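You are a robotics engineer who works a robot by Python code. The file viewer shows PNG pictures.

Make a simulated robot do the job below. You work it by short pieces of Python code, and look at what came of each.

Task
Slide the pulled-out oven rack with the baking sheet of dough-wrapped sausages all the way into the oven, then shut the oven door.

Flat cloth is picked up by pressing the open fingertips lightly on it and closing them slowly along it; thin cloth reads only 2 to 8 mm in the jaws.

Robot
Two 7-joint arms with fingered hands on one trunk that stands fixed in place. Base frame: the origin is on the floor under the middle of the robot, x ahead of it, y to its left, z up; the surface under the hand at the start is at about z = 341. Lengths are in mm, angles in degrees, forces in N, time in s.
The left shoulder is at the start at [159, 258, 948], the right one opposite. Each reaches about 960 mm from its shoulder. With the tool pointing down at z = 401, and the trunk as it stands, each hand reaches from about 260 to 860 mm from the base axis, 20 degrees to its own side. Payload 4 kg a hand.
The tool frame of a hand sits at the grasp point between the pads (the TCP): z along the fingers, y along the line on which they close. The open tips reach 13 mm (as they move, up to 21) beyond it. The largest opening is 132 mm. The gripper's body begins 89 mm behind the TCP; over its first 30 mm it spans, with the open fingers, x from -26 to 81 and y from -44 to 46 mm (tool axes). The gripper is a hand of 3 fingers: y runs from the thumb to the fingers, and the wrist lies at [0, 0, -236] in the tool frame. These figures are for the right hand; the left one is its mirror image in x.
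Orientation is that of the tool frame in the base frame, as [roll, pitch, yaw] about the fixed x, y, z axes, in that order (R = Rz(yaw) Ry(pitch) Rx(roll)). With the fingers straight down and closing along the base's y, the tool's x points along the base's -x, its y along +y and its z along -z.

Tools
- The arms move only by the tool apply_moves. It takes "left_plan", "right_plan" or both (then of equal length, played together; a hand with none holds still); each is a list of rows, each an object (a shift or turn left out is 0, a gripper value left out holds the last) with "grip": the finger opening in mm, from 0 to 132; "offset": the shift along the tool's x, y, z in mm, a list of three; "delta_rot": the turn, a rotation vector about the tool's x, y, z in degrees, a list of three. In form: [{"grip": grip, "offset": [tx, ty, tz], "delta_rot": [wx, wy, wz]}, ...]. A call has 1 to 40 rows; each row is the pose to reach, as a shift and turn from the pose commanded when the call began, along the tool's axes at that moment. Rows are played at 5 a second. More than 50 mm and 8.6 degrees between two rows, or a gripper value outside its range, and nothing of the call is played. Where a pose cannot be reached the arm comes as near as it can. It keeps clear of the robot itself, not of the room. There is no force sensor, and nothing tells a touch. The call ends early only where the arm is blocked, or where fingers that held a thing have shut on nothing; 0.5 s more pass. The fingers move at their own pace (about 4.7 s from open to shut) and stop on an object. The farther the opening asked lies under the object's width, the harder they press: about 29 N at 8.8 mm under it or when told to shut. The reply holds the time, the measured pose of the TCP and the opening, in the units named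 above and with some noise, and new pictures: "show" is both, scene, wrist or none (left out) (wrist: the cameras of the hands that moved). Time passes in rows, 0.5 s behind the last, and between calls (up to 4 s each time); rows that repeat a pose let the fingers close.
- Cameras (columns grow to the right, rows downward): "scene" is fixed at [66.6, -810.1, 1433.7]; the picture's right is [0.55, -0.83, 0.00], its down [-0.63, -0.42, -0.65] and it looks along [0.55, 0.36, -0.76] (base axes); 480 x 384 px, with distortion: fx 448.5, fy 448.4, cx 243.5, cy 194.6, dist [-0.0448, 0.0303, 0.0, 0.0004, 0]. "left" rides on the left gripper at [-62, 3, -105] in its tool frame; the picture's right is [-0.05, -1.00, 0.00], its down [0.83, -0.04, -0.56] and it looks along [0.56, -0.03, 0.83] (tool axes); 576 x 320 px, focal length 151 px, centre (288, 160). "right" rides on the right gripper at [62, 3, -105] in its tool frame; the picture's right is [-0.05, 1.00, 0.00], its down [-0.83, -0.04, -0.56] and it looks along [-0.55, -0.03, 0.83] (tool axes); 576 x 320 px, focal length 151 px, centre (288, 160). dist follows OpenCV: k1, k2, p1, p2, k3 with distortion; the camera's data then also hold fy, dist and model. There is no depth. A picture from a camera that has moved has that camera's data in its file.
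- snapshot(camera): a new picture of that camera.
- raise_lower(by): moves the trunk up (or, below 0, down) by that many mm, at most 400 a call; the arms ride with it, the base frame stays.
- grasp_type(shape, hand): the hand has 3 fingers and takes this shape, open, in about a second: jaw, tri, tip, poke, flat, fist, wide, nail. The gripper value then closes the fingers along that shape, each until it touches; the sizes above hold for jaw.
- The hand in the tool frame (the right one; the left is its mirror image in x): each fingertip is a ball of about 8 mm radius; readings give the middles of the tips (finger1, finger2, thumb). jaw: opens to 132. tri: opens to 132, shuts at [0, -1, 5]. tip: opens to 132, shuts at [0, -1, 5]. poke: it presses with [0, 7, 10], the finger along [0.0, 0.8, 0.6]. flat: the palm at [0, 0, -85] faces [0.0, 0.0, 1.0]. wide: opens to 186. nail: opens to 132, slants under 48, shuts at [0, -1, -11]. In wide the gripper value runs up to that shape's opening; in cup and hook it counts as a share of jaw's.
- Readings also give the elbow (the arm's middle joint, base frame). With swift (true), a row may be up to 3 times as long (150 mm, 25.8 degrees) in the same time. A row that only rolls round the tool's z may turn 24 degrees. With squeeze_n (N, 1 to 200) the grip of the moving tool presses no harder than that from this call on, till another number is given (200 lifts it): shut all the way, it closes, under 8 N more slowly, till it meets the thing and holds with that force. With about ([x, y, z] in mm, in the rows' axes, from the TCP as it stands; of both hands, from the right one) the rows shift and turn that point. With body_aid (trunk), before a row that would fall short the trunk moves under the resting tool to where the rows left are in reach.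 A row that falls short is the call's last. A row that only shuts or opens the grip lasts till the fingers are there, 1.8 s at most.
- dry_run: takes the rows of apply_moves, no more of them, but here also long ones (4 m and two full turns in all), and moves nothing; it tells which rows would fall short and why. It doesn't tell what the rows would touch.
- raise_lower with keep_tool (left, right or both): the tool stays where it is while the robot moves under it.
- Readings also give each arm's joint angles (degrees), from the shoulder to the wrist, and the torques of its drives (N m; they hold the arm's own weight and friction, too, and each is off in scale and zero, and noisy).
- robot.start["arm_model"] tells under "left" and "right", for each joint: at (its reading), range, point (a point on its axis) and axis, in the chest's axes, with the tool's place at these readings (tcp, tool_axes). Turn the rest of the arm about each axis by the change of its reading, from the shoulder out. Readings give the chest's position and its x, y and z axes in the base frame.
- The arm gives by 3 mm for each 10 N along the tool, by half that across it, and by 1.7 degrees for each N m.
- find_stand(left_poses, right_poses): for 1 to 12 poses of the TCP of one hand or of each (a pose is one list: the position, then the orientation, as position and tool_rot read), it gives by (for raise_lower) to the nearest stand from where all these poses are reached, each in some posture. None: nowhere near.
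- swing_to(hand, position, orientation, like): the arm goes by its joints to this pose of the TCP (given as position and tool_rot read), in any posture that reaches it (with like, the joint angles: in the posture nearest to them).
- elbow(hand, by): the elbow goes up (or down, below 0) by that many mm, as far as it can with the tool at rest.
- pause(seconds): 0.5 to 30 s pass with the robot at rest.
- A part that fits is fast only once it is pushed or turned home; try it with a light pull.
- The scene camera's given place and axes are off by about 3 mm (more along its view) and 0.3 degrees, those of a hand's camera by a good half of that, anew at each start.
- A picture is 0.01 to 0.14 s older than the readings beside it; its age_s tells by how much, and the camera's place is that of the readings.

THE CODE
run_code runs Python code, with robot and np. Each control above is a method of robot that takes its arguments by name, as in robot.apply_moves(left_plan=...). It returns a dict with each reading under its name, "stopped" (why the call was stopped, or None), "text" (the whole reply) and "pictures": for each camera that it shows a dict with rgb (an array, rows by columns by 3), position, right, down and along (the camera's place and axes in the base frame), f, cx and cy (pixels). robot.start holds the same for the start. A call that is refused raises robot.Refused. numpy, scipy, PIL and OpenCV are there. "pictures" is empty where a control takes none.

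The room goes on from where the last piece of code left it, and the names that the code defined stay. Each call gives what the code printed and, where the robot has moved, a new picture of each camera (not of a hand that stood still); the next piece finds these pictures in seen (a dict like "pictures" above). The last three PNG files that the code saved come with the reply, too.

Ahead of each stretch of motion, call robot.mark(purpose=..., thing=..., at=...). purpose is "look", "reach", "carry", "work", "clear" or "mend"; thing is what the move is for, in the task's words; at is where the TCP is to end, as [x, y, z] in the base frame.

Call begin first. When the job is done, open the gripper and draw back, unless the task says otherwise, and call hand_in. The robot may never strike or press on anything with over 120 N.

Request:
begin()

```text
The code runs in /workdir/runs/start0.
clock: 0.0
left_position: [410.1, -70.8, 987.0]
left_tool_rot: [179.9, -0.1, -179.9]
left_gripper_width: 131.8
left_shape: jaw
left_fingertips: [[-11.8, 73.6, 4.6], [12.5, 74.2, 5.0], [-0.5, -75.0, 4.0]]
left_joint angles: [133.7, 4.5, -63.7, 93.6, -70.1, 115.2, 7.4]
left_joint torques: [16.43, 1.05, 9.1, -2.11, 0.88, 0.17, 0.01]
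left_elbow: [481.9, 256.1, 1058.2]
right_position: [343.5, -502.0, 1059.8]
right_tool_rot: [179.9, -0.1, 180.0]
right_gripper_width: 131.7
right_shape: jaw
right_fingertips: [[12.4, 74.1, 5.3], [-12.1, 73.9, 5.1], [0.1, -74.6, 3.5]]
right_joint angles: [70.8, 146.9, -26.3, 103.0, -43.6, 107.0, 75.6]
right_joint torques: [-1.37, 6.15, 5.6, -6.25, 0.91, 0.04, 0.22]
right_elbow: [-10.6, -453.7, 1169.8]
trunk travel left (down, up): [-29.0, 433.0]
chest position: [127.5, -2.2, 965.5]
chest axes: [[0.8872, 0.0011, -0.4613], [-0.0002, 1.0, 0.0019], [0.4613, -0.0016, 0.8872]]
at 0 s; pictures: scene, right, left
```

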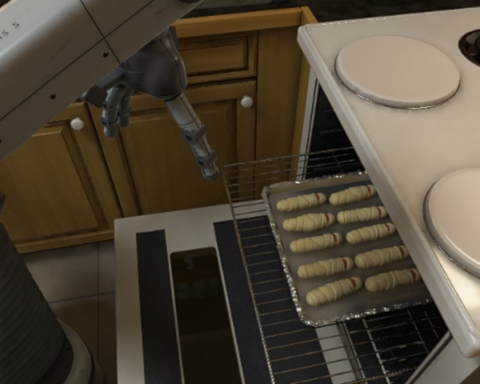

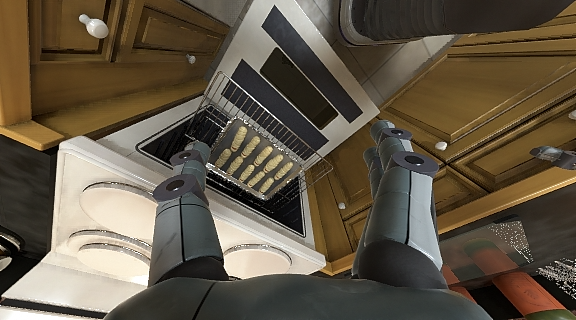

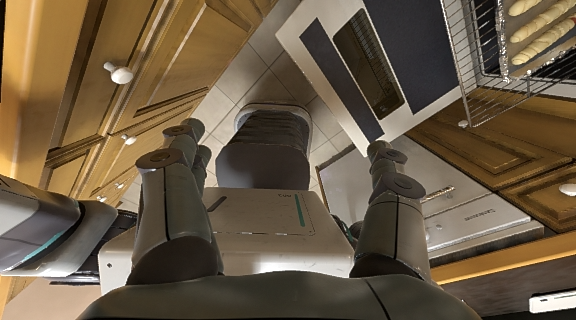

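```python
from PIL import Image
import json
s=robot.start
print(s.keys())
for k,p in s['pictures'].items():
    print(k,{a:(b if a!='rgb' else b.shape) for a,b in p.items()})
    im=Image.fromarray(p['rgb']); im.resize((im.width*3,im.height*3),Image.LANCZOS).save(f'{k}0.png')
print(json.dumps(s['arm_model'],default=str))
```

```text
dict_keys(['stopped', 'text', 'clock', 'left_position', 'left_tool_rot', 'left_gripper_width', 'left_shape', 'left_fingertips', 'left_joint angles', 'left_joint torques', 'left_elbow', 'right_position', 'right_tool_rot', 'right_gripper_width', 'right_shape', 'right_fingertips', 'right_joint angles', 'right_joint torques', 'right_elbow', 'trunk travel left (down, up)', 'chest position', 'chest axes', 'pictures', 'arm_model'])
scene {'position': array([  66.6, -810.1, 1433.7]), 'right': array([ 0.5503, -0.835 ,  0.    ]), 'down': array([-0.6315, -0.4162, -0.6542]), 'along': array([ 0.5462,  0.36  , -0.7563]), 'f': 448.5, 'cx': 243.5, 'cy': 194.6, 'fy': 448.4, 'dist': array([-0.0448,  0.0303,  0.    ,  0.0004,  0.    ]), 'model': 'radial', 'age_s': 0.064, 'rgb': (384, 480, 3)}
right {'position': array([ 282.5, -497.9, 1164. ]), 'right': array([ 0.0531,  0.9986, -0.001 ]), 'down': array([ 0.8306, -0.0436,  0.5551]), 'along': array([ 0.5543, -0.0303, -0.8318]), 'f': 151.1, 'cx': 288.0, 'cy': 160.0, 'age_s': 0.034, 'rgb': (320, 576, 3)}
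left {'position': array([ 470.1,  -68.1, 1092.7]), 'right': array([ 0.0528, -0.9986, -0.0014]), 'down': array([-0.8314, -0.0448,  0.5538]), 'along': array([-0.5531, -0.028 , -0.8326]), 'f': 151.1, 'cx': 288.0, 'cy': 160.0, 'age_s': 0.026, 'rgb': (320, 576, 3)}
{"left": {"at": [133.74, 4.51, -63.72, 93.61, -70.13, 115.18, 7.44], "range": [[-66.0, 170.0], [-23.0, 147.0], [-147.0, 147.0], [2.0, 144.0], [-164.0, 164.0], [-115.0, 115.0], [-172.0, 172.0]], "point": [[35.2, 186.5, -1.0], [35.2, 260.0, -1.1], [108.3, 268.1, 69.4], [270.6, 258.8, 245.8], [256.6, 152.7, 307.0], [122.8, -65.8, 359.1], [148.4, -66.0, 310.4]], "axis": [[-0.0009, -1.0, 0.0017], [-0.6951, 0.0018, 0.719], [-0.7168, -0.0792, -0.6928], [0.6479, -0.443, -0.6197], [0.3024, 0.8962, -0.3245], [0.8777, -0.1291, 0.4615], [-0.465, 0.0028, 0.8853]], "slides": [false, false, false, false, false, false, false], "tcp": [232.7, -66.5, 149.8], "tool_axes": [[-0.8853, -0.0004, -0.465], [0.001, 1.0, -0.0026], [0.465, -0.0028, -0.8853]]}, "right": {"at": [70.79, 146.94, -26.26, 103.04, -43.63, 106.95, 75.58], "range": [[-66.0, 170.0], [-23.0, 147.0], [-147.0, 147.0], [2.0, 144.0], [-164.0, 164.0], [-115.0, 115.0], [-172.0, 172.0]], "point": [[34.8, -182.8, -0.4], [34.8, -256.3, -0.3], [-46.1, -311.8, 27.5], [-218.3, -452.9, 116.6], [-157.4, -500.5, 212.6], [30.3, -497.6, 394.6], [55.9, -497.7, 345.9]], "axis": [[-0.0009, -1.0, 0.0017], [-0.3242, -0.0013, -0.946], [-0.7933, -0.5443, 0.2727], [-0.3187, 0.7529, 0.5758], [0.6844, -0.2375, 0.6893], [0.2218, 0.9685, 0.1134], [0.4648, -0.0028, -0.8854]], "slides": [false, false, false, false, false, false, false], "tcp": [140.2, -498.2, 185.3], "tool_axes": [[-0.8854, 0.0001, -0.4648], [0.0014, 1.0, -0.0024], [0.4648, -0.0028, -0.8854]]}}
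at 0 s; pictures: scene0.png, right0.png, left0.png
```

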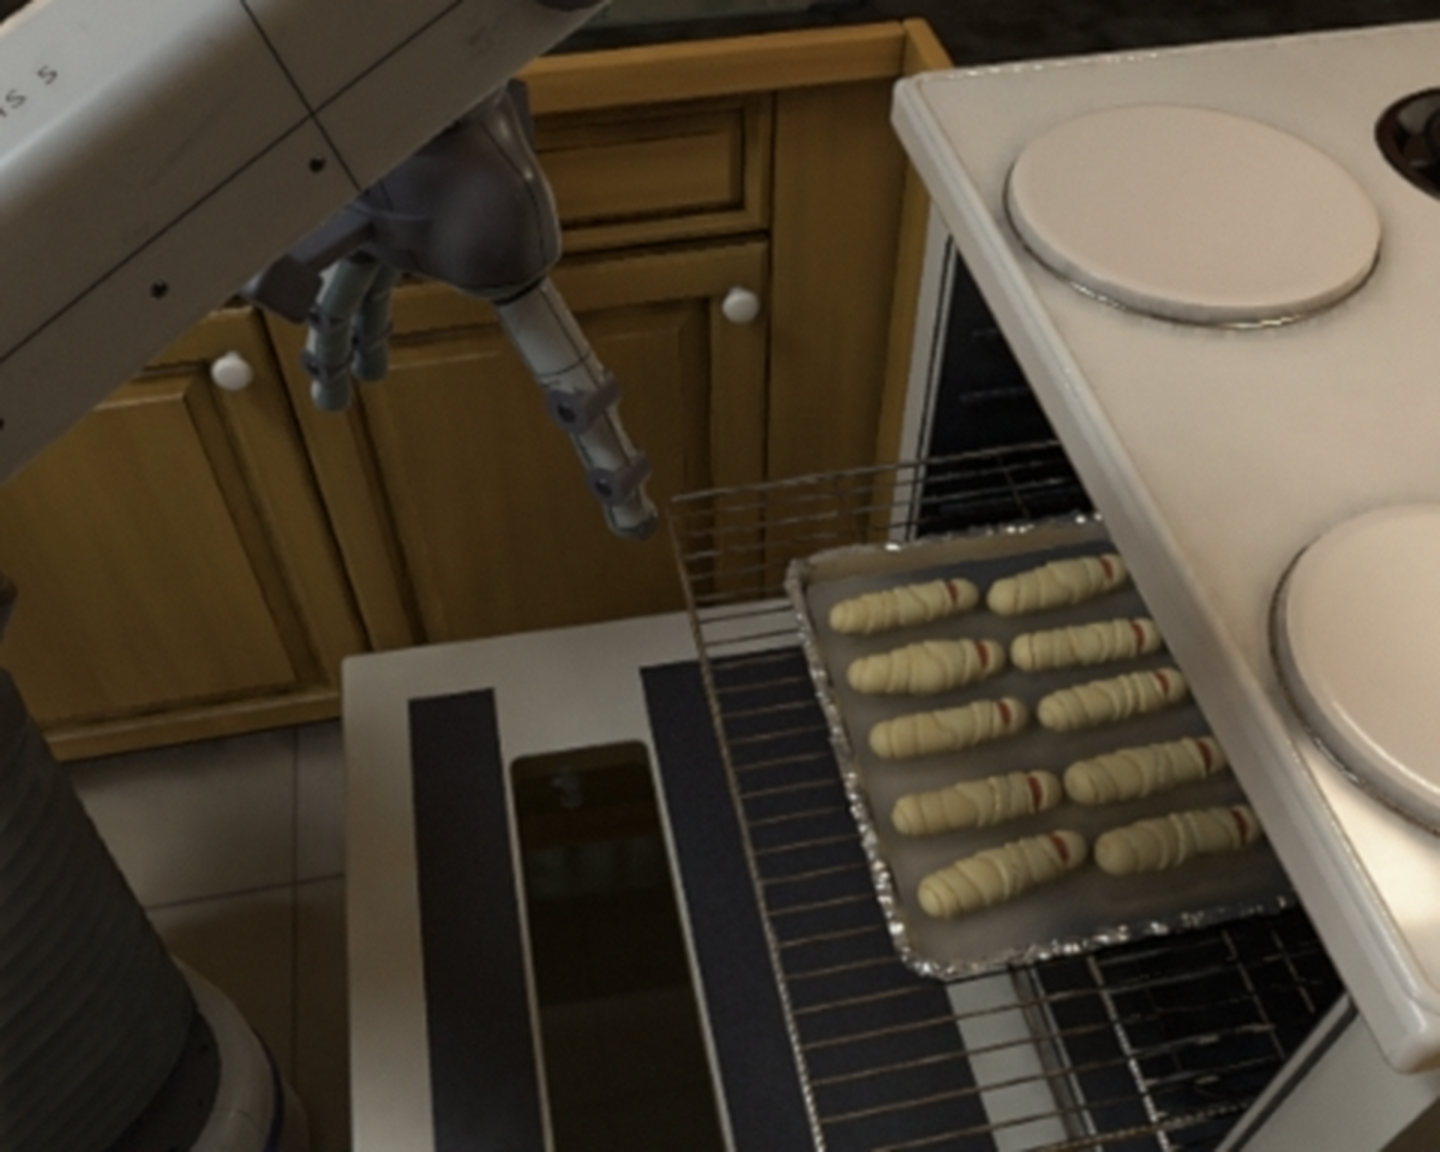

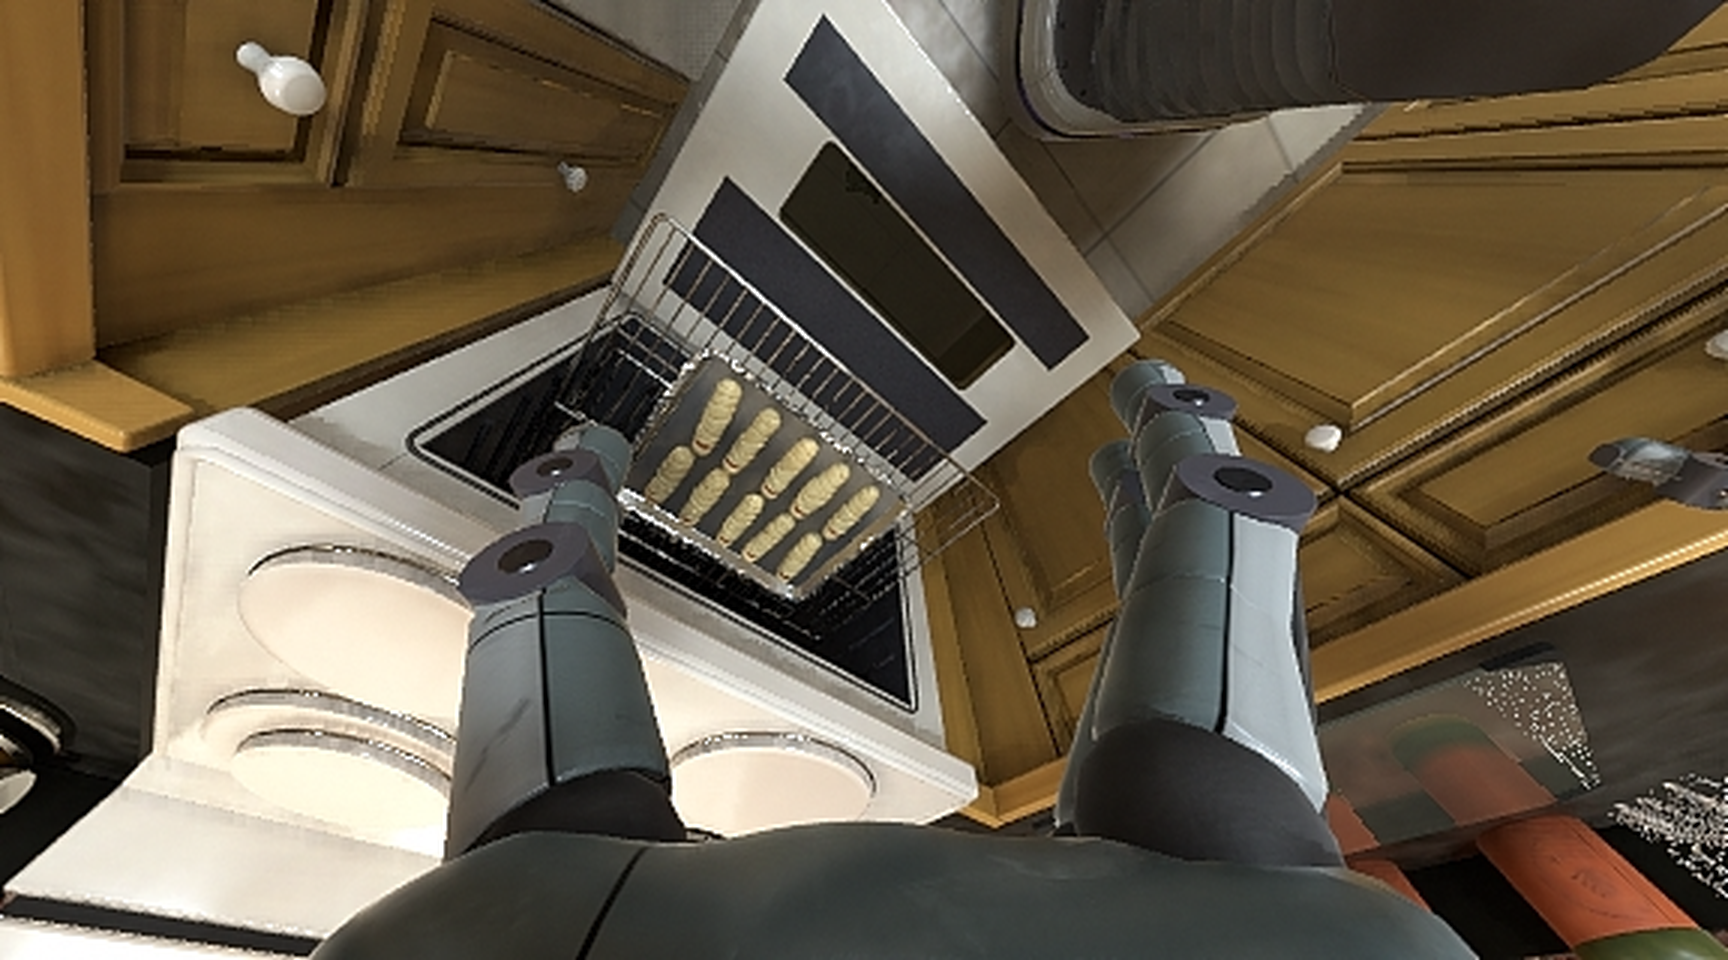

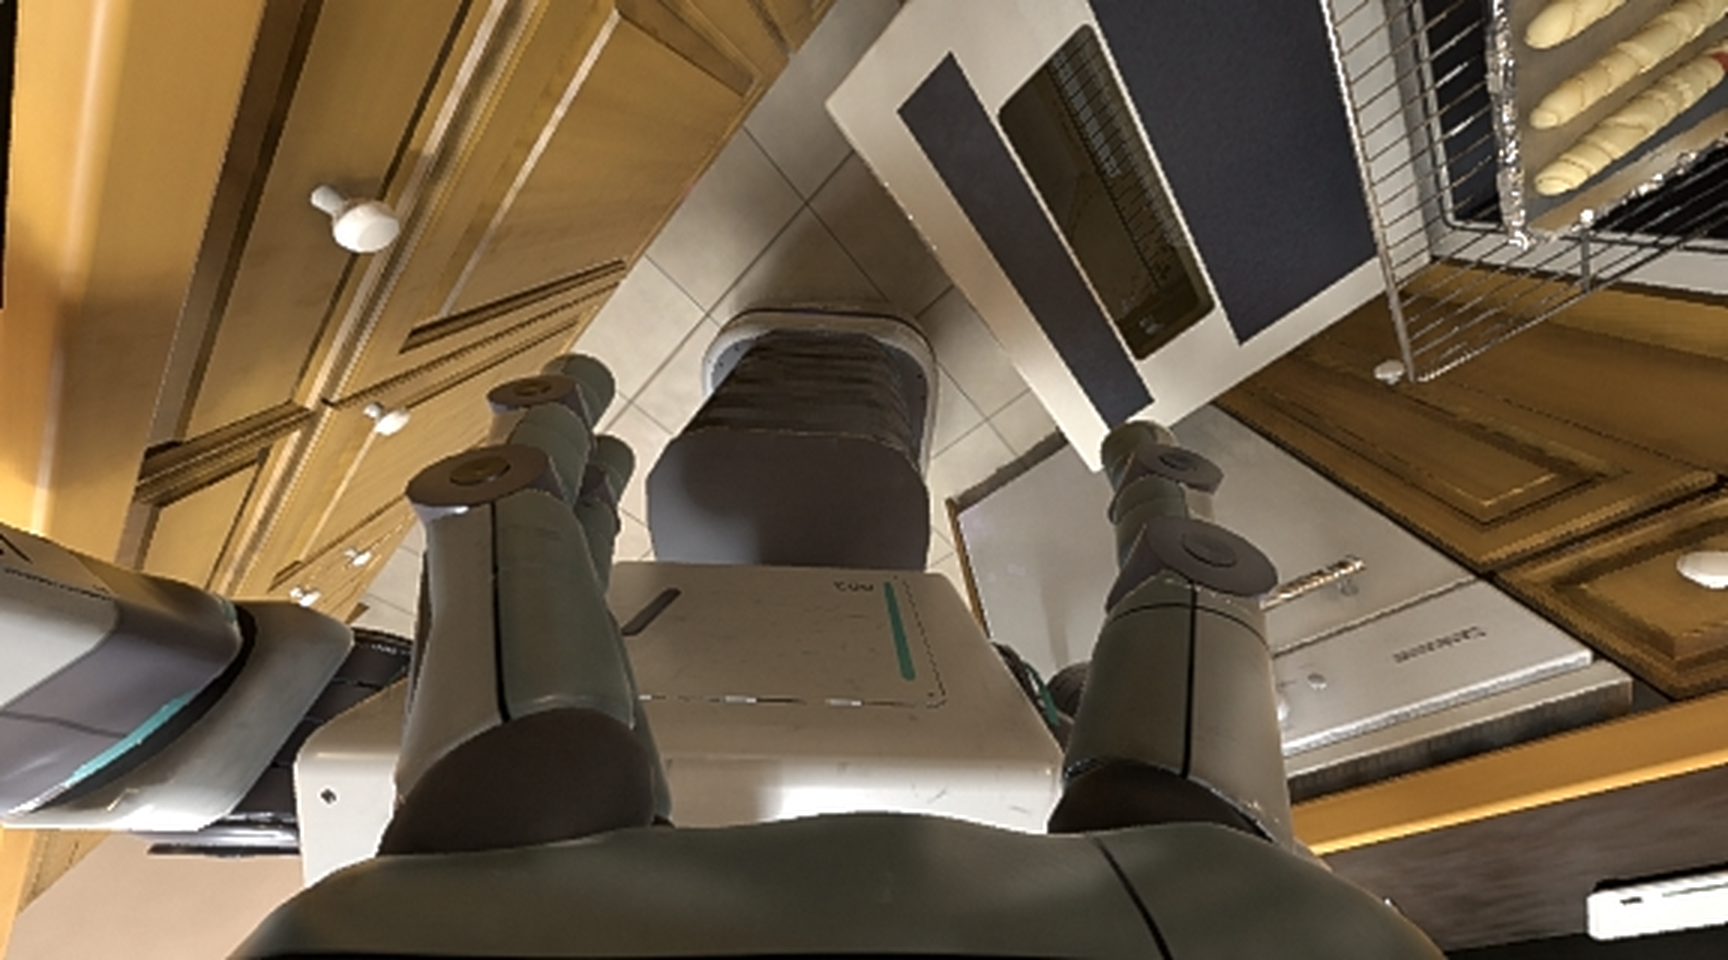

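```python
import cv2
from scipy.spatial.transform import Rotation as Rot
np.set_printoptions(precision=1,suppress=True,linewidth=150)
def ray(p,u,v,sc=3):
    u=(u+0.5)/sc-0.5; v=(v+0.5)/sc-0.5
    if 'dist' in p:
        K=np.array([[p['f'],0,p['cx']],[0,p['fy'],p['cy']],[0,0,1.]])
        x,y=cv2.undistortPoints(np.array([[[u,v]]],float),K,np.array(p['dist'],float))[0,0]
    else:
        x=(u-p['cx'])/p['f']; y=(v-p['cy'])/p['f']
    d=np.array(p['along'])+x*np.array(p['right'])+y*np.array(p['down'])
    return np.array(p['position'],float),d/np.linalg.norm(d)
def proj(p,X,sc=3):
    X=np.atleast_2d(X)-p['position']
    z=X@p['along']; x=X@p['right']/z; y=X@p['down']/z
    if 'dist' in p:
        k1,k2,p1,p2,k3=p['dist']; r2=x*x+y*y; f=1+k1*r2+k2*r2*r2+k3*r2**3
        x,y=x*f+2*p1*x*y+p2*(r2+2*x*x), y*f+p1*(r2+2*y*y)+2*p2*x*y
    u=x*p['f']+p['cx']; v=y*p.get('fy',p['f'])+p['cy']
    return np.stack([(u+0.5)*sc-0.5,(v+0.5)*sc-0.5,z],1)
def tri(rays):
    A=np.zeros((3,3));b=np.zeros(3)
    for o,d in rays:
        M=np.eye(3)-np.outer(d,d);A+=M;b+=M@o
    X=np.linalg.solve(A,b)
    return X,np.array([np.linalg.norm(np.cross(X-o,d)) for o,d in rays])
def onz(r,z):
    o,d=r; return o+d*(z-o[2])/d[2]
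P0=s['pictures'];S,Rr,L=P0['scene'],P0['right'],P0['left']
pts={
'door far corner':[(S,345,660),(Rr,1140,333),(L,826,103)],
'strip1 far out':[(S,409,702),(Rr,1089,339),(L,898,110)],
'strip1 far in':[(S,494,688),(Rr,1050,371),(L,950,52)],
'strip1 near in':[(Rr,784,79),(L,1153,401)],
'strip2 far out':[(S,640,668),(Rr,987,423)],
'strip2 near out':[(Rr,727,177),(L,1241,344)],
'rack far':[(S,672,498),(Rr,998,505)],
'rack near':[(Rr,660,213),(L,1415,380)],
'stove far':[(S,897,85),(Rr,977,795)],
'stove near':[(S,1420,1030),(Rr,180,432)],
'knob a':[(S,740,305),(Rr,1026,618)],
'knob b':[(S,232,371),(Rr,1322,438),(L,365,226)],
'saus near':[(S,930,900),(Rr,729,385),(L,1545,185)],
'tray near':[(S,925,972),(Rr,706,353),(L,1520,243)],
'tray far':[(S,793,567),(Rr,910,485)],
}
for k,v in pts.items():
    print(k,*tri([ray(*a) for a in v]))
```

```text
door far corner [547.7 -13.2 336. ] [5.7 7.4 1.9]
strip1 far out [ 546.8 -106.1  340. ] [1.9 2.1 0.5]
strip1 far in [ 606.  -165.1  338.2] [3.9 3.6 1. ]
strip1 near in [ 162.4 -605.9  326.9] [1.2 1.2]
strip2 far out [ 700.6 -279.3  353. ] [2.8 2.8]
strip2 near out [ 271.3 -710.5  328.5] [2.1 2.1]
rack far [ 724.2 -312.1  592.8] [3.9 3.9]
rack near [ 304.4 -730.1  576.1] [2.2 2.2]
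stove far [ 932.1 -391.2  911.2] [1.7 1.7]
stove near [ 390.3 -921.2  919.8] [2.3 2.3]
knob a [ 920.4 -256.7  653.2] [2.8 2.8]
knob b [477.1 -57.5 867.5] [ 73.8  76.5 150.1]
saus near [ 499.5 -685.   602.8] [4.3 3.7 2.6]
tray near [ 454.5 -705.8  600. ] [2.7 2.2 3.2]
tray far [ 673.4 -456.   623.6] [17.3 17.3]
at 0 s; pictures: none, as the robot has not moved
```

```python
def avg(cam,n=8):
    ims=[]
    for i in range(n):
        r=robot.snapshot(camera=cam); p=r['pictures'][cam]; ims.append(p['rgb'].astype(float))
    p=dict(p); p['rgb']=np.mean(ims,0); return p
def crop(p,box,sc,name,gamma=1.0,grid=20):
    a=np.clip(255*(np.asarray(p['rgb'],float)/255)**gamma,0,255).astype(np.uint8)
    im=Image.fromarray(a).crop(box); im=im.resize((im.width*sc,im.height*sc),Image.BICUBIC)
    from PIL import ImageDraw
    d=ImageDraw.Draw(im)
    for u in range((box[0]//grid+1)*grid,box[2],grid):
        x=(u-box[0]+0.5)*sc; d.line([(x,0),(x,8)],fill=(0,255,255)); d.text((x+2,8),str(u),fill=(0,255,255))
    for v in range((box[1]//grid+1)*grid,box[3],grid):
        y=(v-box[1]+0.5)*sc; d.line([(0,y),(8,y)],fill=(0,255,255)); d.text((10,y-5),str(v),fill=(0,255,255))
    im.save(name)
Sa,Ra,La=avg('scene'),avg('right'),avg('left')
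crop(Sa,(200,100,480,384),5,'a.png',0.6)
crop(Ra,(80,50,350,270),6,'b.png',0.6)
crop(La,(250,0,576,180),5,'c.png',0.7)
for p in (Ra,La): print(p['position'],p['along']*1000)
```

```text
[ 282.5 -497.9 1164. ] [ 554.3  -30.3 -831.8]
[ 470.1  -68.1 1092.7] [-553.1  -28.  -832.6]
at 0 s; pictures: a.png, b.png, c.png
```

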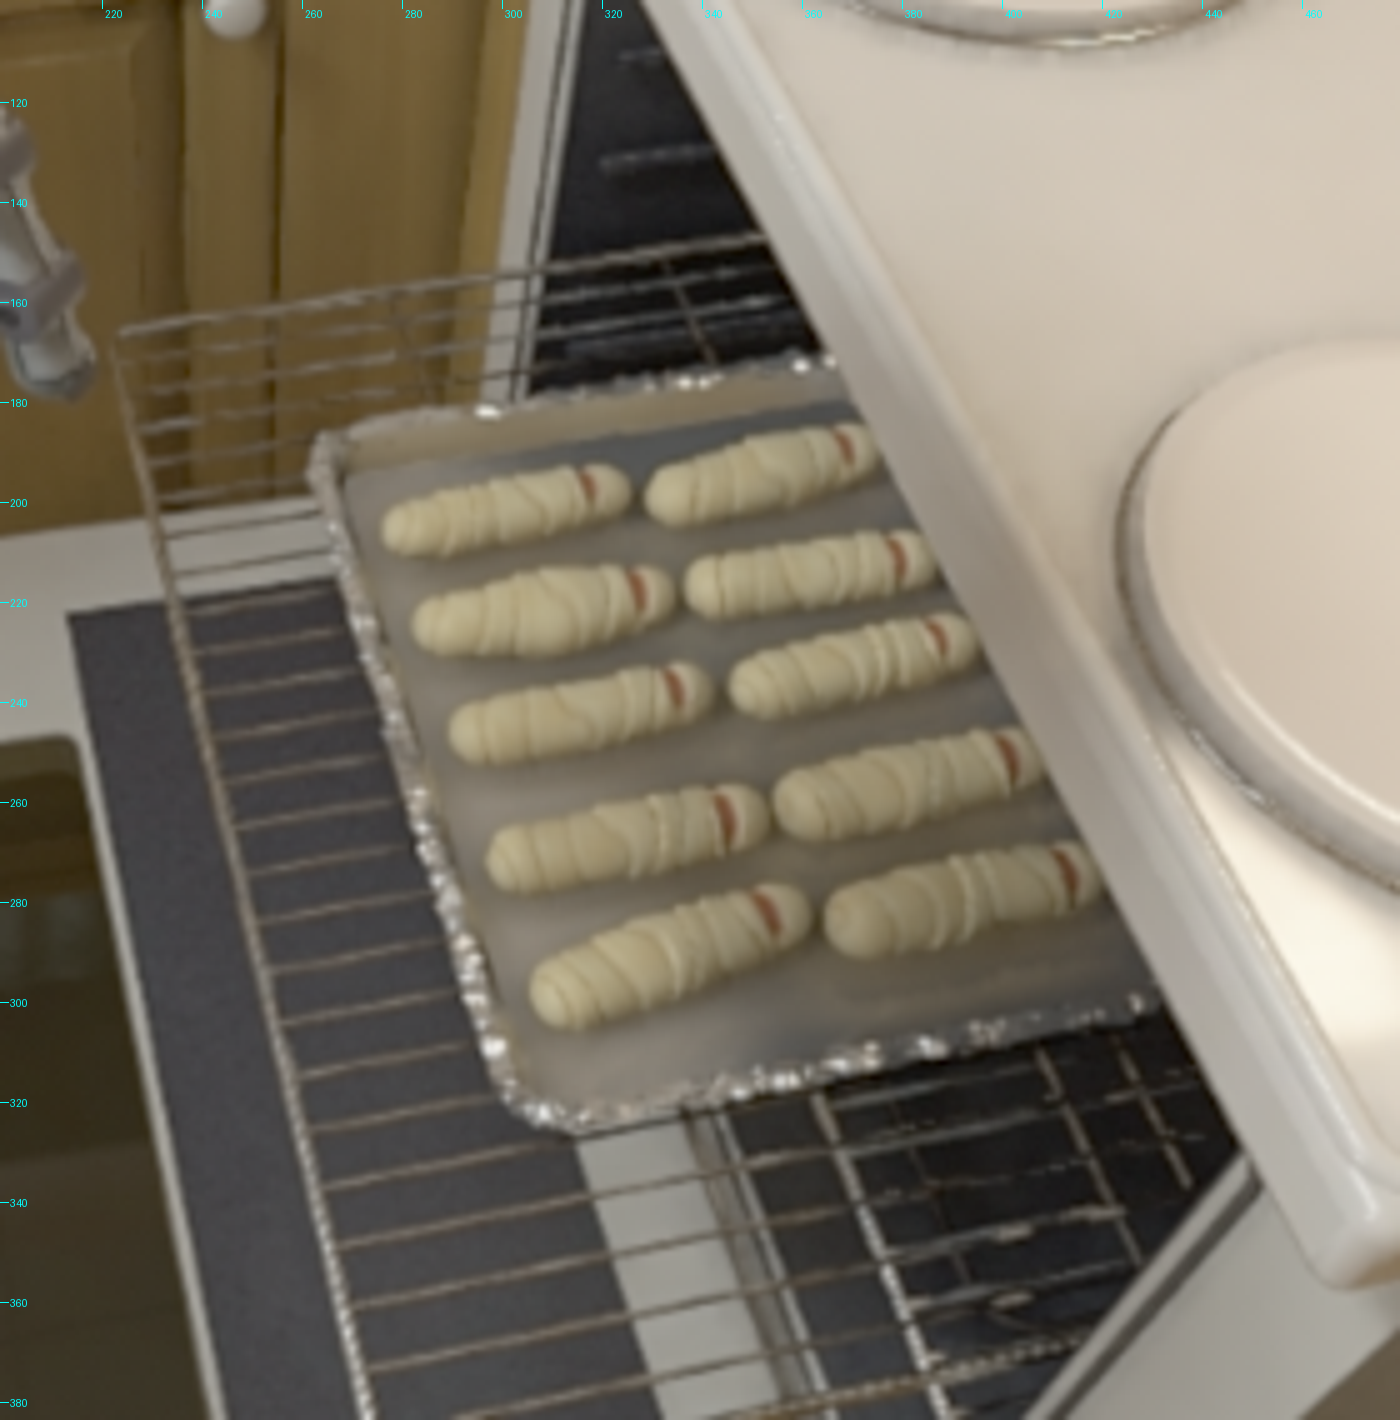

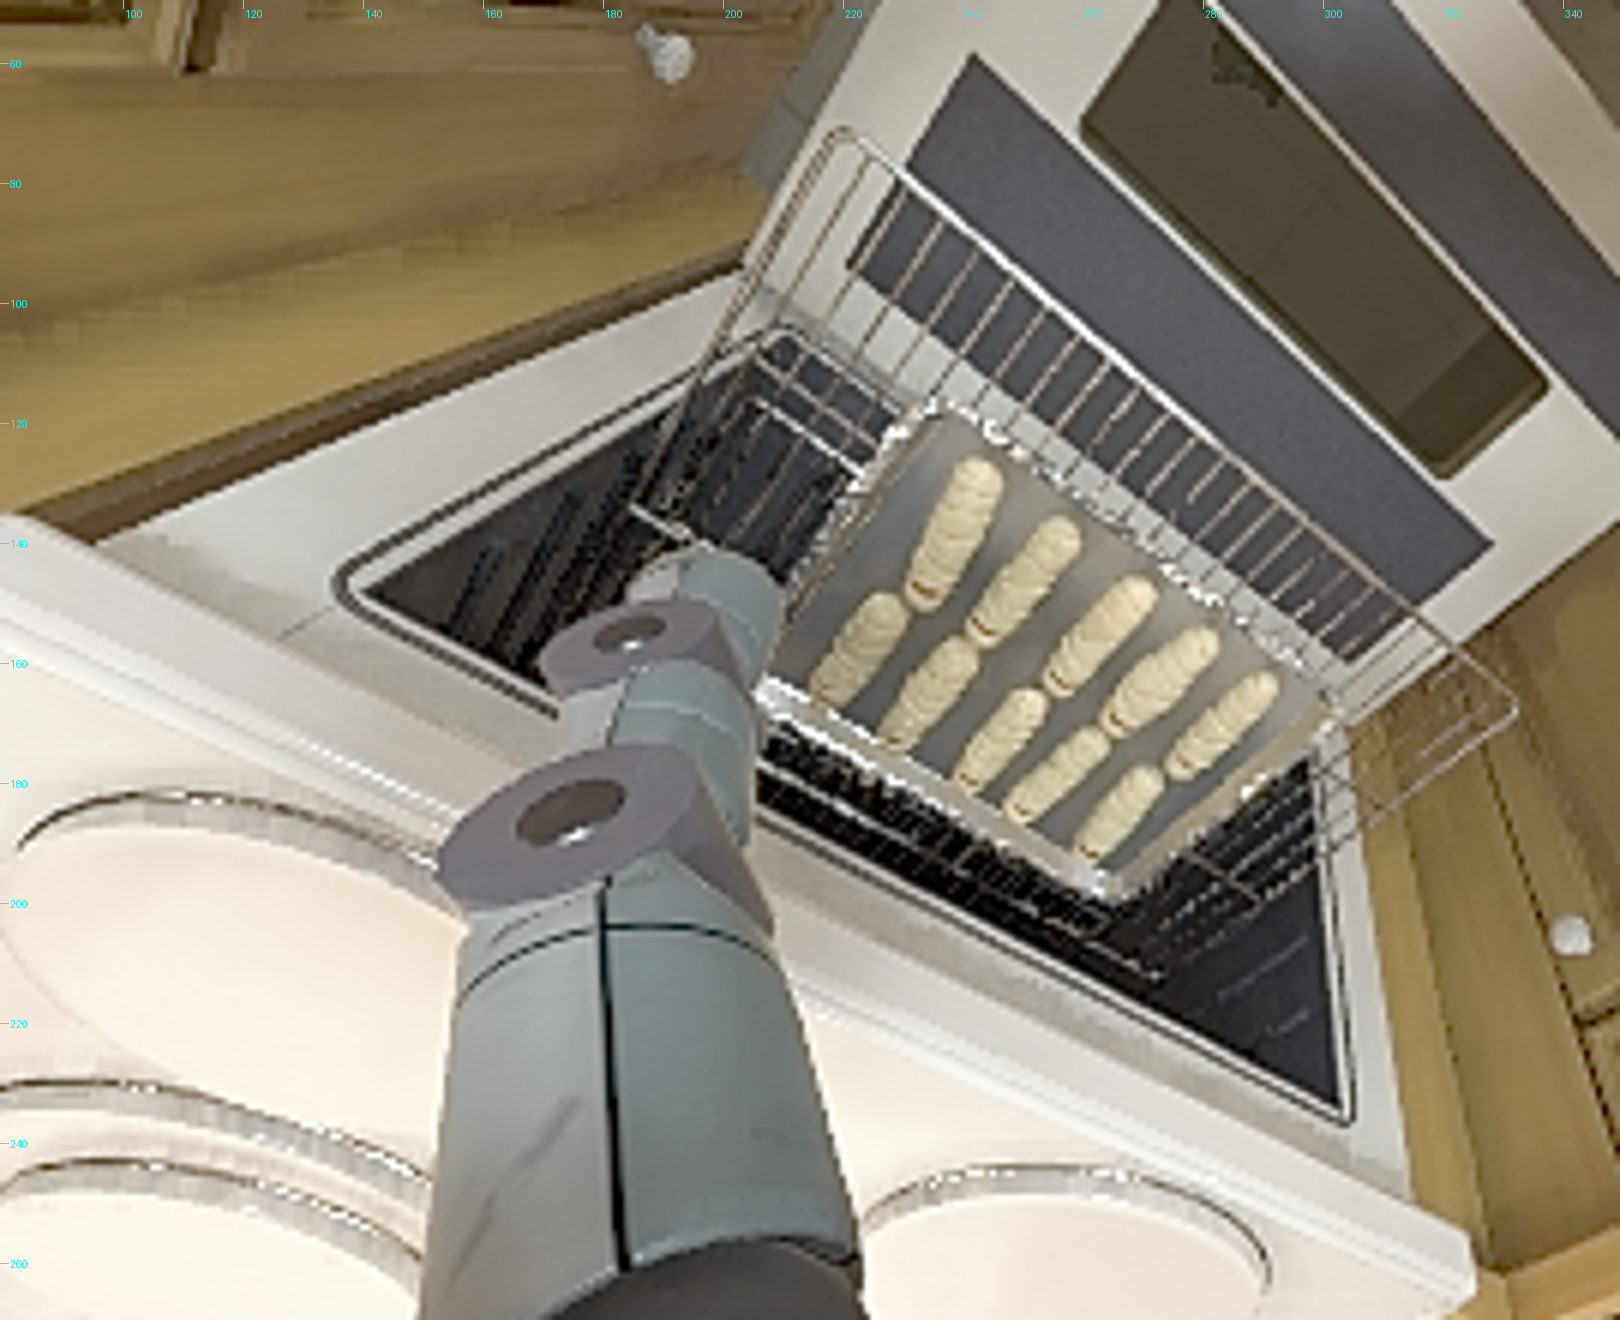

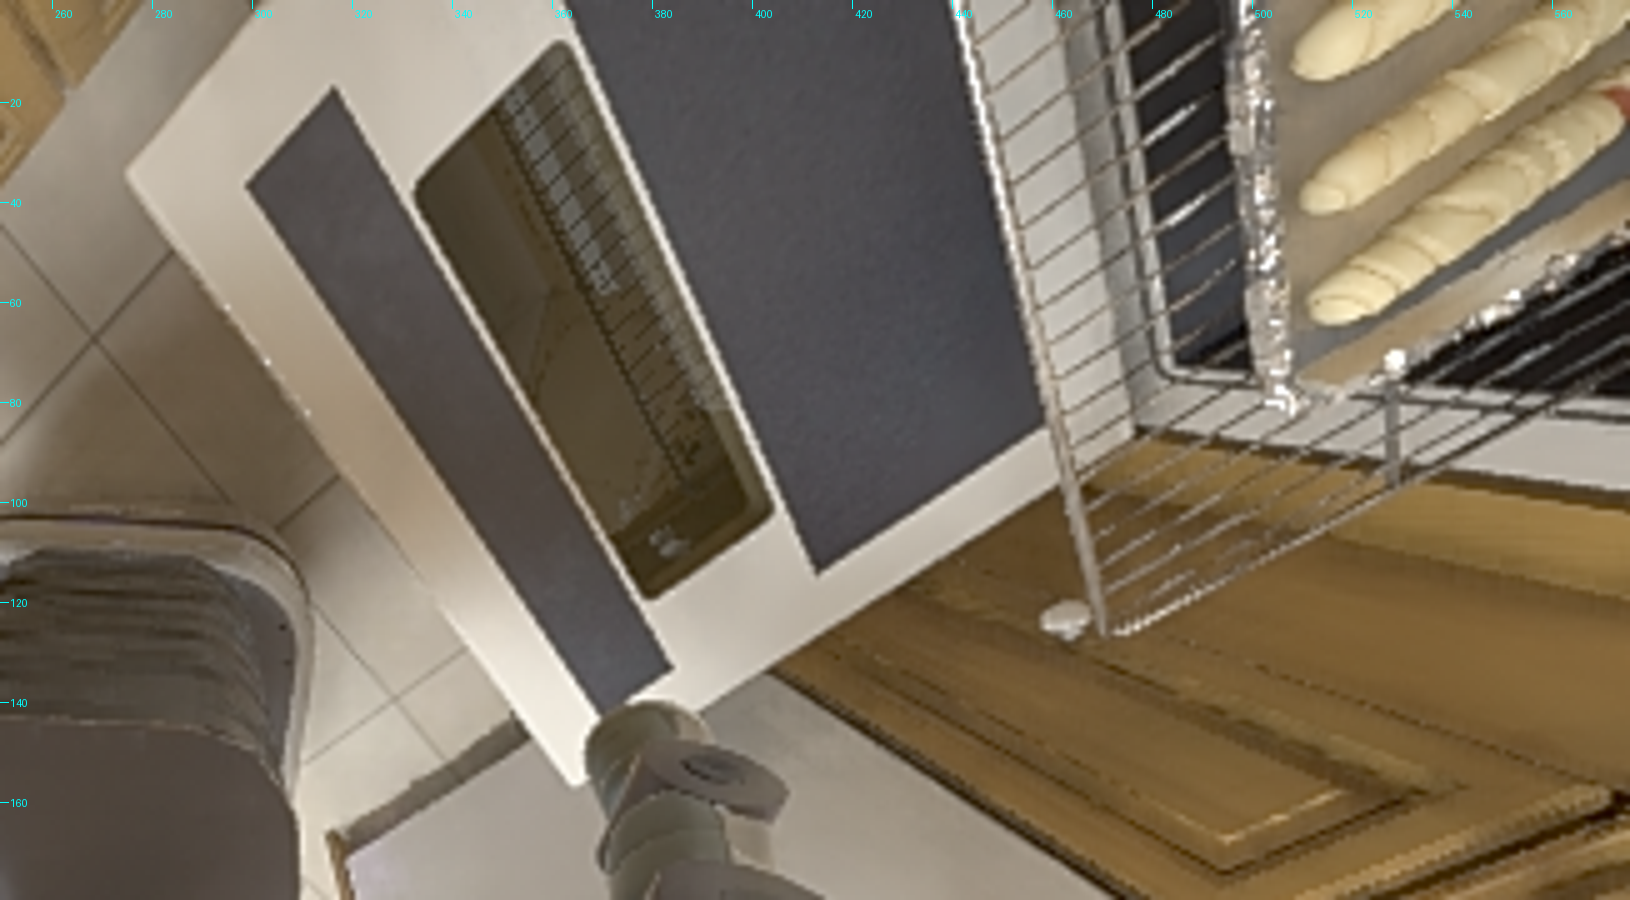

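```python
from scipy.optimize import least_squares
def cA(x,y): return (200+x/5,100+y/5)   # continuous px (edge convention)
def cB(x,y): return (80+x/6,50+y/6)
def cC(x,y): return (250+x/5,y/5)
def c3(x,y): return (x/3,y/3)
init=dict(th=44.6,zd=341,ae=394,bf=381,bn=-380,s1o=459,s1i=543,s2o=694,s2i=880,sbf=312,sbn=-312,ar=731,zr=585,rbf=297,rbn=-297,af=965,gt=800,gb=380,gbf=320,gbn=-320,ztop=880)
obs=[('S',c3(343,659),('ae','bf','zd')),('S',c3(409,702),('s1o','sbf','zd')),('S',c3(494,688),('s1i','sbf','zd')),('S',cA(67,614),('s2o','sbf','zd')),('S',cA(108,334),('ar','rbf','zr')),
('S',cA(368,1415),('ar',None,'zr')),('S',cA(240,860),('ar',None,'zr')),('S',cA(760,237),(None,'rbf','zr')),('S',cA(570,0),('af','gbf',None)),('S',cA(517,380),('af','gbf',None)),('S',cA(1255,1180),('af','gbn',None)),('S',cA(1045,1415),('af','gbn',None)),
('R',cB(973,53),('s2o','sbn','zd')),('R',cB(845,266),('s2i','sbn','zd')),('R',cB(1495,543),('s2o','sbf','zd')),('R',cB(1348,662),('s2i','sbf','zd')),('R',cB(745,268),('af','bn','zd')),
('R',cB(95,545),('af','bn','ztop')),('R',cB(1412,1195),('af','bf','ztop')),('R',cB(322,590),('af','gbn','gt')),('R',cB(1355,1127),('af','gbf','gt')),('R',cB(785,320),('af','gbn','gb')),('R',cB(838,122),('ar','rbn','zr')),('R',cB(1522,708),('ar','rbf','zr')),
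('R',c3(1141,334),('ae','bf','zd')),('R',c3(1089,339),('s1o','sbf','zd')),('R',c3(1050,371),('s1i','sbf','zd')),('R',c3(784,79),('s1i','sbn','zd')),('R',c3(824,14),('s1o','sbn','zd')),
('L',cC(123,175),('ae','bf','zd')),('L',cC(575,788),('ae','bn','zd')),('L',cC(245,186),('s1o','sbf','zd')),('L',cC(334,86),('s1i','sbf','zd')),('L',cC(675,668),('s1i','sbn','zd')),('L',cC(818,576),('s2o','sbn','zd')),('L',cC(1045,422),('s2i','sbn','zd')),('L',cC(1138,430),('af','bn','zd')),('L',cC(1160,380),('af','gbn','gb')),('L',cC(1106,640),('ar','rbn','zr')),('L',cC(958,0),('ar',None,'zr'))]
cams={'S':S,'R':Rr,'L':L}
names=list(init); free=[i for i,o in enumerate(obs) if None in o[2]]
def pert(p,x):
    q=dict(p); R=Rot.from_rotvec(np.radians(x[3:])).as_matrix(); q['position']=p['position']+x[:3]
    for k in('right','down','along'): q[k]=R@p[k]
    return q
def W_(abz,th):
    t=np.radians(th); return np.array([np.sin(t)*abz[0]+np.cos(t)*abz[1],-np.cos(t)*abz[0]+np.sin(t)*abz[1],abz[2]])
def res(x):
    m=dict(zip(names,x)); n=len(names); cx=x[n:n+18].reshape(3,6); fr=dict(zip(free,x[n+18:]))
    cc={k:pert(cams[k],cx[i]) for i,k in enumerate('SRL')}; r=[]
    for i,(c,uv,ks) in enumerate(obs):
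        X=W_([m[k] if k else fr[i] for k in ks],m['th'])
        r+=list((proj(cc[c],X,1)[0,:2]+0.5-np.array(uv))/0.5)
    r+=list((cx/np.array([[3,3,3,.3,.3,.3],[2,2,2,.2,.2,.2],[2,2,2,.2,.2,.2]])).ravel()); r.append((m['zd']-341)/3)
    return np.array(r)
x0=np.r_[[init[k] for k in names],np.zeros(18),[ (0 if obs[i][2][1] is None else 700) for i in free]]
f=least_squares(res,x0,loss='soft_l1'); M=dict(zip(names,f.x.round(1)));print(M); print(f.x[len(names):len(names)+18].reshape(3,6)); print(f.fun[:2*len(obs)]*.5)
```

```text
{'th': np.float64(44.9), 'zd': np.float64(339.3), 'ae': np.float64(400.8), 'bf': np.float64(375.1), 'bn': np.float64(-377.9), 's1o': np.float64(465.5), 's1i': np.float64(550.8), 's2o': np.float64(698.8), 's2i': np.float64(900.8), 'sbf': np.float64(308.1), 'sbn': np.float64(-309.2), 'ar': np.float64(731.1), 'zr': np.float64(590.6), 'rbf': np.float64(294.9), 'rbn': np.float64(-298.9), 'af': np.float64(970.0), 'gt': np.float64(823.0), 'gb': np.float64(354.4), 'gbf': np.float64(319.3), 'gbn': np.float64(-322.7), 'ztop': np.float64(852.5)}
[[ 1.5  2.5 -1.3 -0.4  0.   0.1]
 [-0.6 -1.   1.4 -0.2 -0.5  0. ]
 [-0.1  0.   0.  -0.7 -0.1 -0.1]]
[-0.1  0.3  0.1  0.1  0.3  0.3  0.1 -0.7  0.4 -0.8  0.1 -0.  -0.8  0.1  0.   0.4  0.1  0.  -0.8 -0.1 -0.3 -0.2  0.2  0.2 -0.1 -0.3 -0.2 -0.3  0.1
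  0.3  0.7  0.8 -2.2  0.5  0.1 -0.2  0.2  0.5 -0.1 -0.  -0.2 -0.  -0.1  0.  -0.   0.   0.1 -0.2  0.1  0.3  0.  -0.9 -0.2 -0.3  0.1  0.1 -0.1  0.2
  0.3 -0.  -0.5 -0.5 -0.1  0.  -0.1  0.1 -0.6 -0.3 -0.5 -0.4  0.5  0.6  2.4  0.1 -0.1  0.2  0.1 -0.1 -0.   0. ]
at 0 s; pictures: none, as the robot has not moved
```

```python
A=np.array([1,-1,0])/2**.5;B=np.array([1,1,0])/2**.5;Z=np.array([0,0,1.]);F=np.stack([A,B,Z],1)
W=lambda a,b,z:F@np.array([a,b,z],float)
O=lambda X:np.asarray(X,float)@F
for k,v in {'knob low':[(Rr,575,178),(L,1390,372)],'knob drawer':[(Rr,292,85),(L,1712,570)]}.items():
    X,e=tri([ray(*a) for a in v]);print(k,O(X),e)
for uv in[(5,375),(0,300),(125,450),(195,412),(95,360)]: print('counter R',O(onz(ray(Rr,*uv),910)),O(onz(ray(Rr,*uv),870)))
for uv in[(1300,810),(1728,690),(1728,755),(1330,855)]: print('counter R (L)',O(onz(ray(L,*uv),910)),O(onz(ray(L,*uv),870)))
for uv in[(950,500),(1060,432)]: print('floor R',O(onz(ray(L,*uv),0)),O(onz(ray(L,*uv),100)))
for uv in[(750,312),(900,318),(935,360),(703,365)]: print('base',onz(ray(L,*uv),100),onz(ray(L,*uv),200))
for uv in[(760,335),(880,338),(680,433),(895,440),(927,490),(648,480)]: print('col',onz(ray(L,*uv),200),onz(ray(L,*uv),600))
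for uv in[(1003,100),(1040,138),(1020,0),(1090,100),(1055,40)]: print('baseR',onz(ray(Rr,*uv),100),onz(ray(Rr,*uv),200))
def Rt(pitch,yaw=0):
    p=np.radians(pitch); z=A*np.cos(p)-Z*np.sin(p); x=-B; R=np.stack([x,np.cross(z,x),z],1)
    return Rot.from_euler('z',yaw,degrees=True).as_matrix()@R
def pose(r,h='right'): return np.array(r[h+'_position'],float),Rot.from_euler('xyz',r[h+'_tool_rot'],degrees=True).as_matrix()
cmd=pose(s); last=s
def rows_of(ps,frm=None):
    p0,R0=frm or cmd; out=[]
    for q in ps:
        d={'offset':[float(v) for v in R0.T@(q[0]-p0)],'delta_rot':[float(v) for v in Rot.from_matrix(R0.T@q[1]).as_rotvec(degrees=True)]}
        if len(q)>2 and q[2] is not None:d['grip']=float(q[2])
        out.append(d)
    return out
for pit in (20,30,40):
    r=robot.dry_run(right_plan=rows_of([(W(680,0,620),Rt(pit)),(W(731,0,590),Rt(pit)),(W(1030,0,590),Rt(pit))]))
    print(pit,r)
```

```text
knob low [ 823.2 -453.6  404.3] [1. 1.]
knob drawer [ 754.4 -449.5  793.6] [0.3 0.3]
counter R [ 958.7 -462.1  910. ] [1022.7 -510.9  870. ]
counter R [ 900.2 -459.3  910. ] [ 955.1 -507.6  870. ]
counter R [ 979.7 -410.2  910. ] [1047.1 -450.9  870. ]
counter R [ 914.8 -378.1  910. ] [ 972.  -413.7  870. ]
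counter R [ 911.2 -422.7  910. ] [ 967.8 -465.2  870. ]
counter R (L) [ 354.5 -351.1  910. ] [ 348.8 -490.2  870. ]
counter R (L) [ 628.7 -336.3  910. ] [ 683.  -472.2  870. ]
counter R (L) [ 639.  -467.2  910. ] [ 695.5 -631.7  870. ]
counter R (L) [ 347.8 -494.8  910. ] [ 340.7 -665.4  870. ]
floor R [  36.1 -474.6    0. ] [  67.7 -405.1  100. ]
floor R [ 391.1 -488.6    0. ] [ 390.2 -417.8  100. ]
base [224.9 163.2 100. ] [249.6 139.9 200. ]
base [ 229.5 -153.7  100. ] [ 253.8 -145.1  200. ]
base [ 143.1 -240.4  100. ] [ 176.  -223.1  200. ]
base [103.9 278.8 100. ] [140.8 243.9 200. ]
col [207.3 124.2 200. ] [325.   38.1 600. ]
col [ 213.9 -109.7  200. ] [328.7 -91.  600. ]
col [-17.6 317.1 200. ] [200.9 144.5 600. ]
col [  -9.6 -159.1  200. ] [ 205.3 -118.4  600. ]
col [-140.8 -247.8  200. ] [ 132.9 -167.3  600. ]
col [-147.6  414.2  200. ] [129.2 198.1 600. ]
baseR [ 177.9 -243.6  100. ] [ 187.7 -267.5  200. ]
baseR [ 236.9 -168.   100. ] [ 241.2 -199.   200. ]
baseR [  51.2 -230.3  100. ] [  73.  -255.5  200. ]
baseR [186.3 -86.7 100. ] [ 195.3 -125.3  200. ]
baseR [ 103. -164.  100.] [ 119.9 -195.4  200. ]
20 {'stopped': None, 'text': 'right hand would fall short: row 1, 2, 3 (row 1: joint 4 at its end (1 is at the shoulder); short by 225.0 mm and 40.0 degrees; another posture of the arm reaches the last pose; with body_aid the robot looks for a place from which the rows are in reach)\nright fingertips at the last pose, as now bent (base frame): [[705.0, -722.0, 522.0], [722.0, -705.0, 522.0], [749.0, -749.0, 662.0]]', 'right hand would fall short': 'row 1, 2, 3 (row 1: joint 4 at its end (1 is at the shoulder); short by 225.0 mm and 40.0 degrees; another posture of the arm reaches the last pose; with body_aid the robot looks for a place from which the rows are in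 reach)', 'right fingertips at the last pose, as now bent (base frame)': [[705.0, -722.0, 522.0], [722.0, -705.0, 522.0], [749.0, -749.0, 662.0]], 'pictures': {}}
30 {'stopped': None, 'text': 'right hand would fall short: row 1, 2 (row 1: joint 4 at its end (1 is at the shoulder); short by 193.0 mm and 31.0 degrees; another posture of the arm reaches the last pose; with body_aid the robot looks for a place from which the rows are in reach)\nright fingertips at the last pose, as now bent (base frame): [[696.0, -714.0, 527.0], [713.0, -697.0, 527.0], [757.0, -757.0, 656.0]]', 'right hand would fall short': 'row 1, 2 (row 1: joint 4 at its end (1 is at the shoulder); short by 193.0 mm and 31.0 degrees; another posture of the arm reaches the last pose; with body_aid the robot looks for a place from which the rows are in reach)', 'right fingertips at the last pose, as now bent (base frame)': [[696.0, -714.0, 527.0], [713.0, -697.0, 527.0], [757.0, -757.0, 656.0]], 'pictures': {}}
40 {'stopped': None, 'text': 'right hand would fall short: row 1 (row 1: joint 2, 4 at its end (1 is at the shoulder); short by 113.0 mm and 16.0 degrees; another posture of the arm reaches the last pose; with body_aid the robot looks for a place from which the rows are in reach)\nright fingertips at the last pose, as now bent (base frame): [[689.0, -706.0, 533.0], [706.0, -689.0, 533.0], [764.0, -765.0, 648.0]]', 'right hand would fall short': 'row 1 (row 1: joint 2, 4 at its end (1 is at the shoulder); short by 113.0 mm and 16.0 degrees; another posture of the arm reaches the last pose; with body_aid the robot looks for a place from which the rows are in reach)', 'right fingertips at the last pose, as now bent (base frame)': [[689.0, -706.0, 533.0], [706.0, -689.0, 533.0], [764.0, -765.0, 648.0]],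 'pictures': {}}
at 0 s; pictures: scene
```

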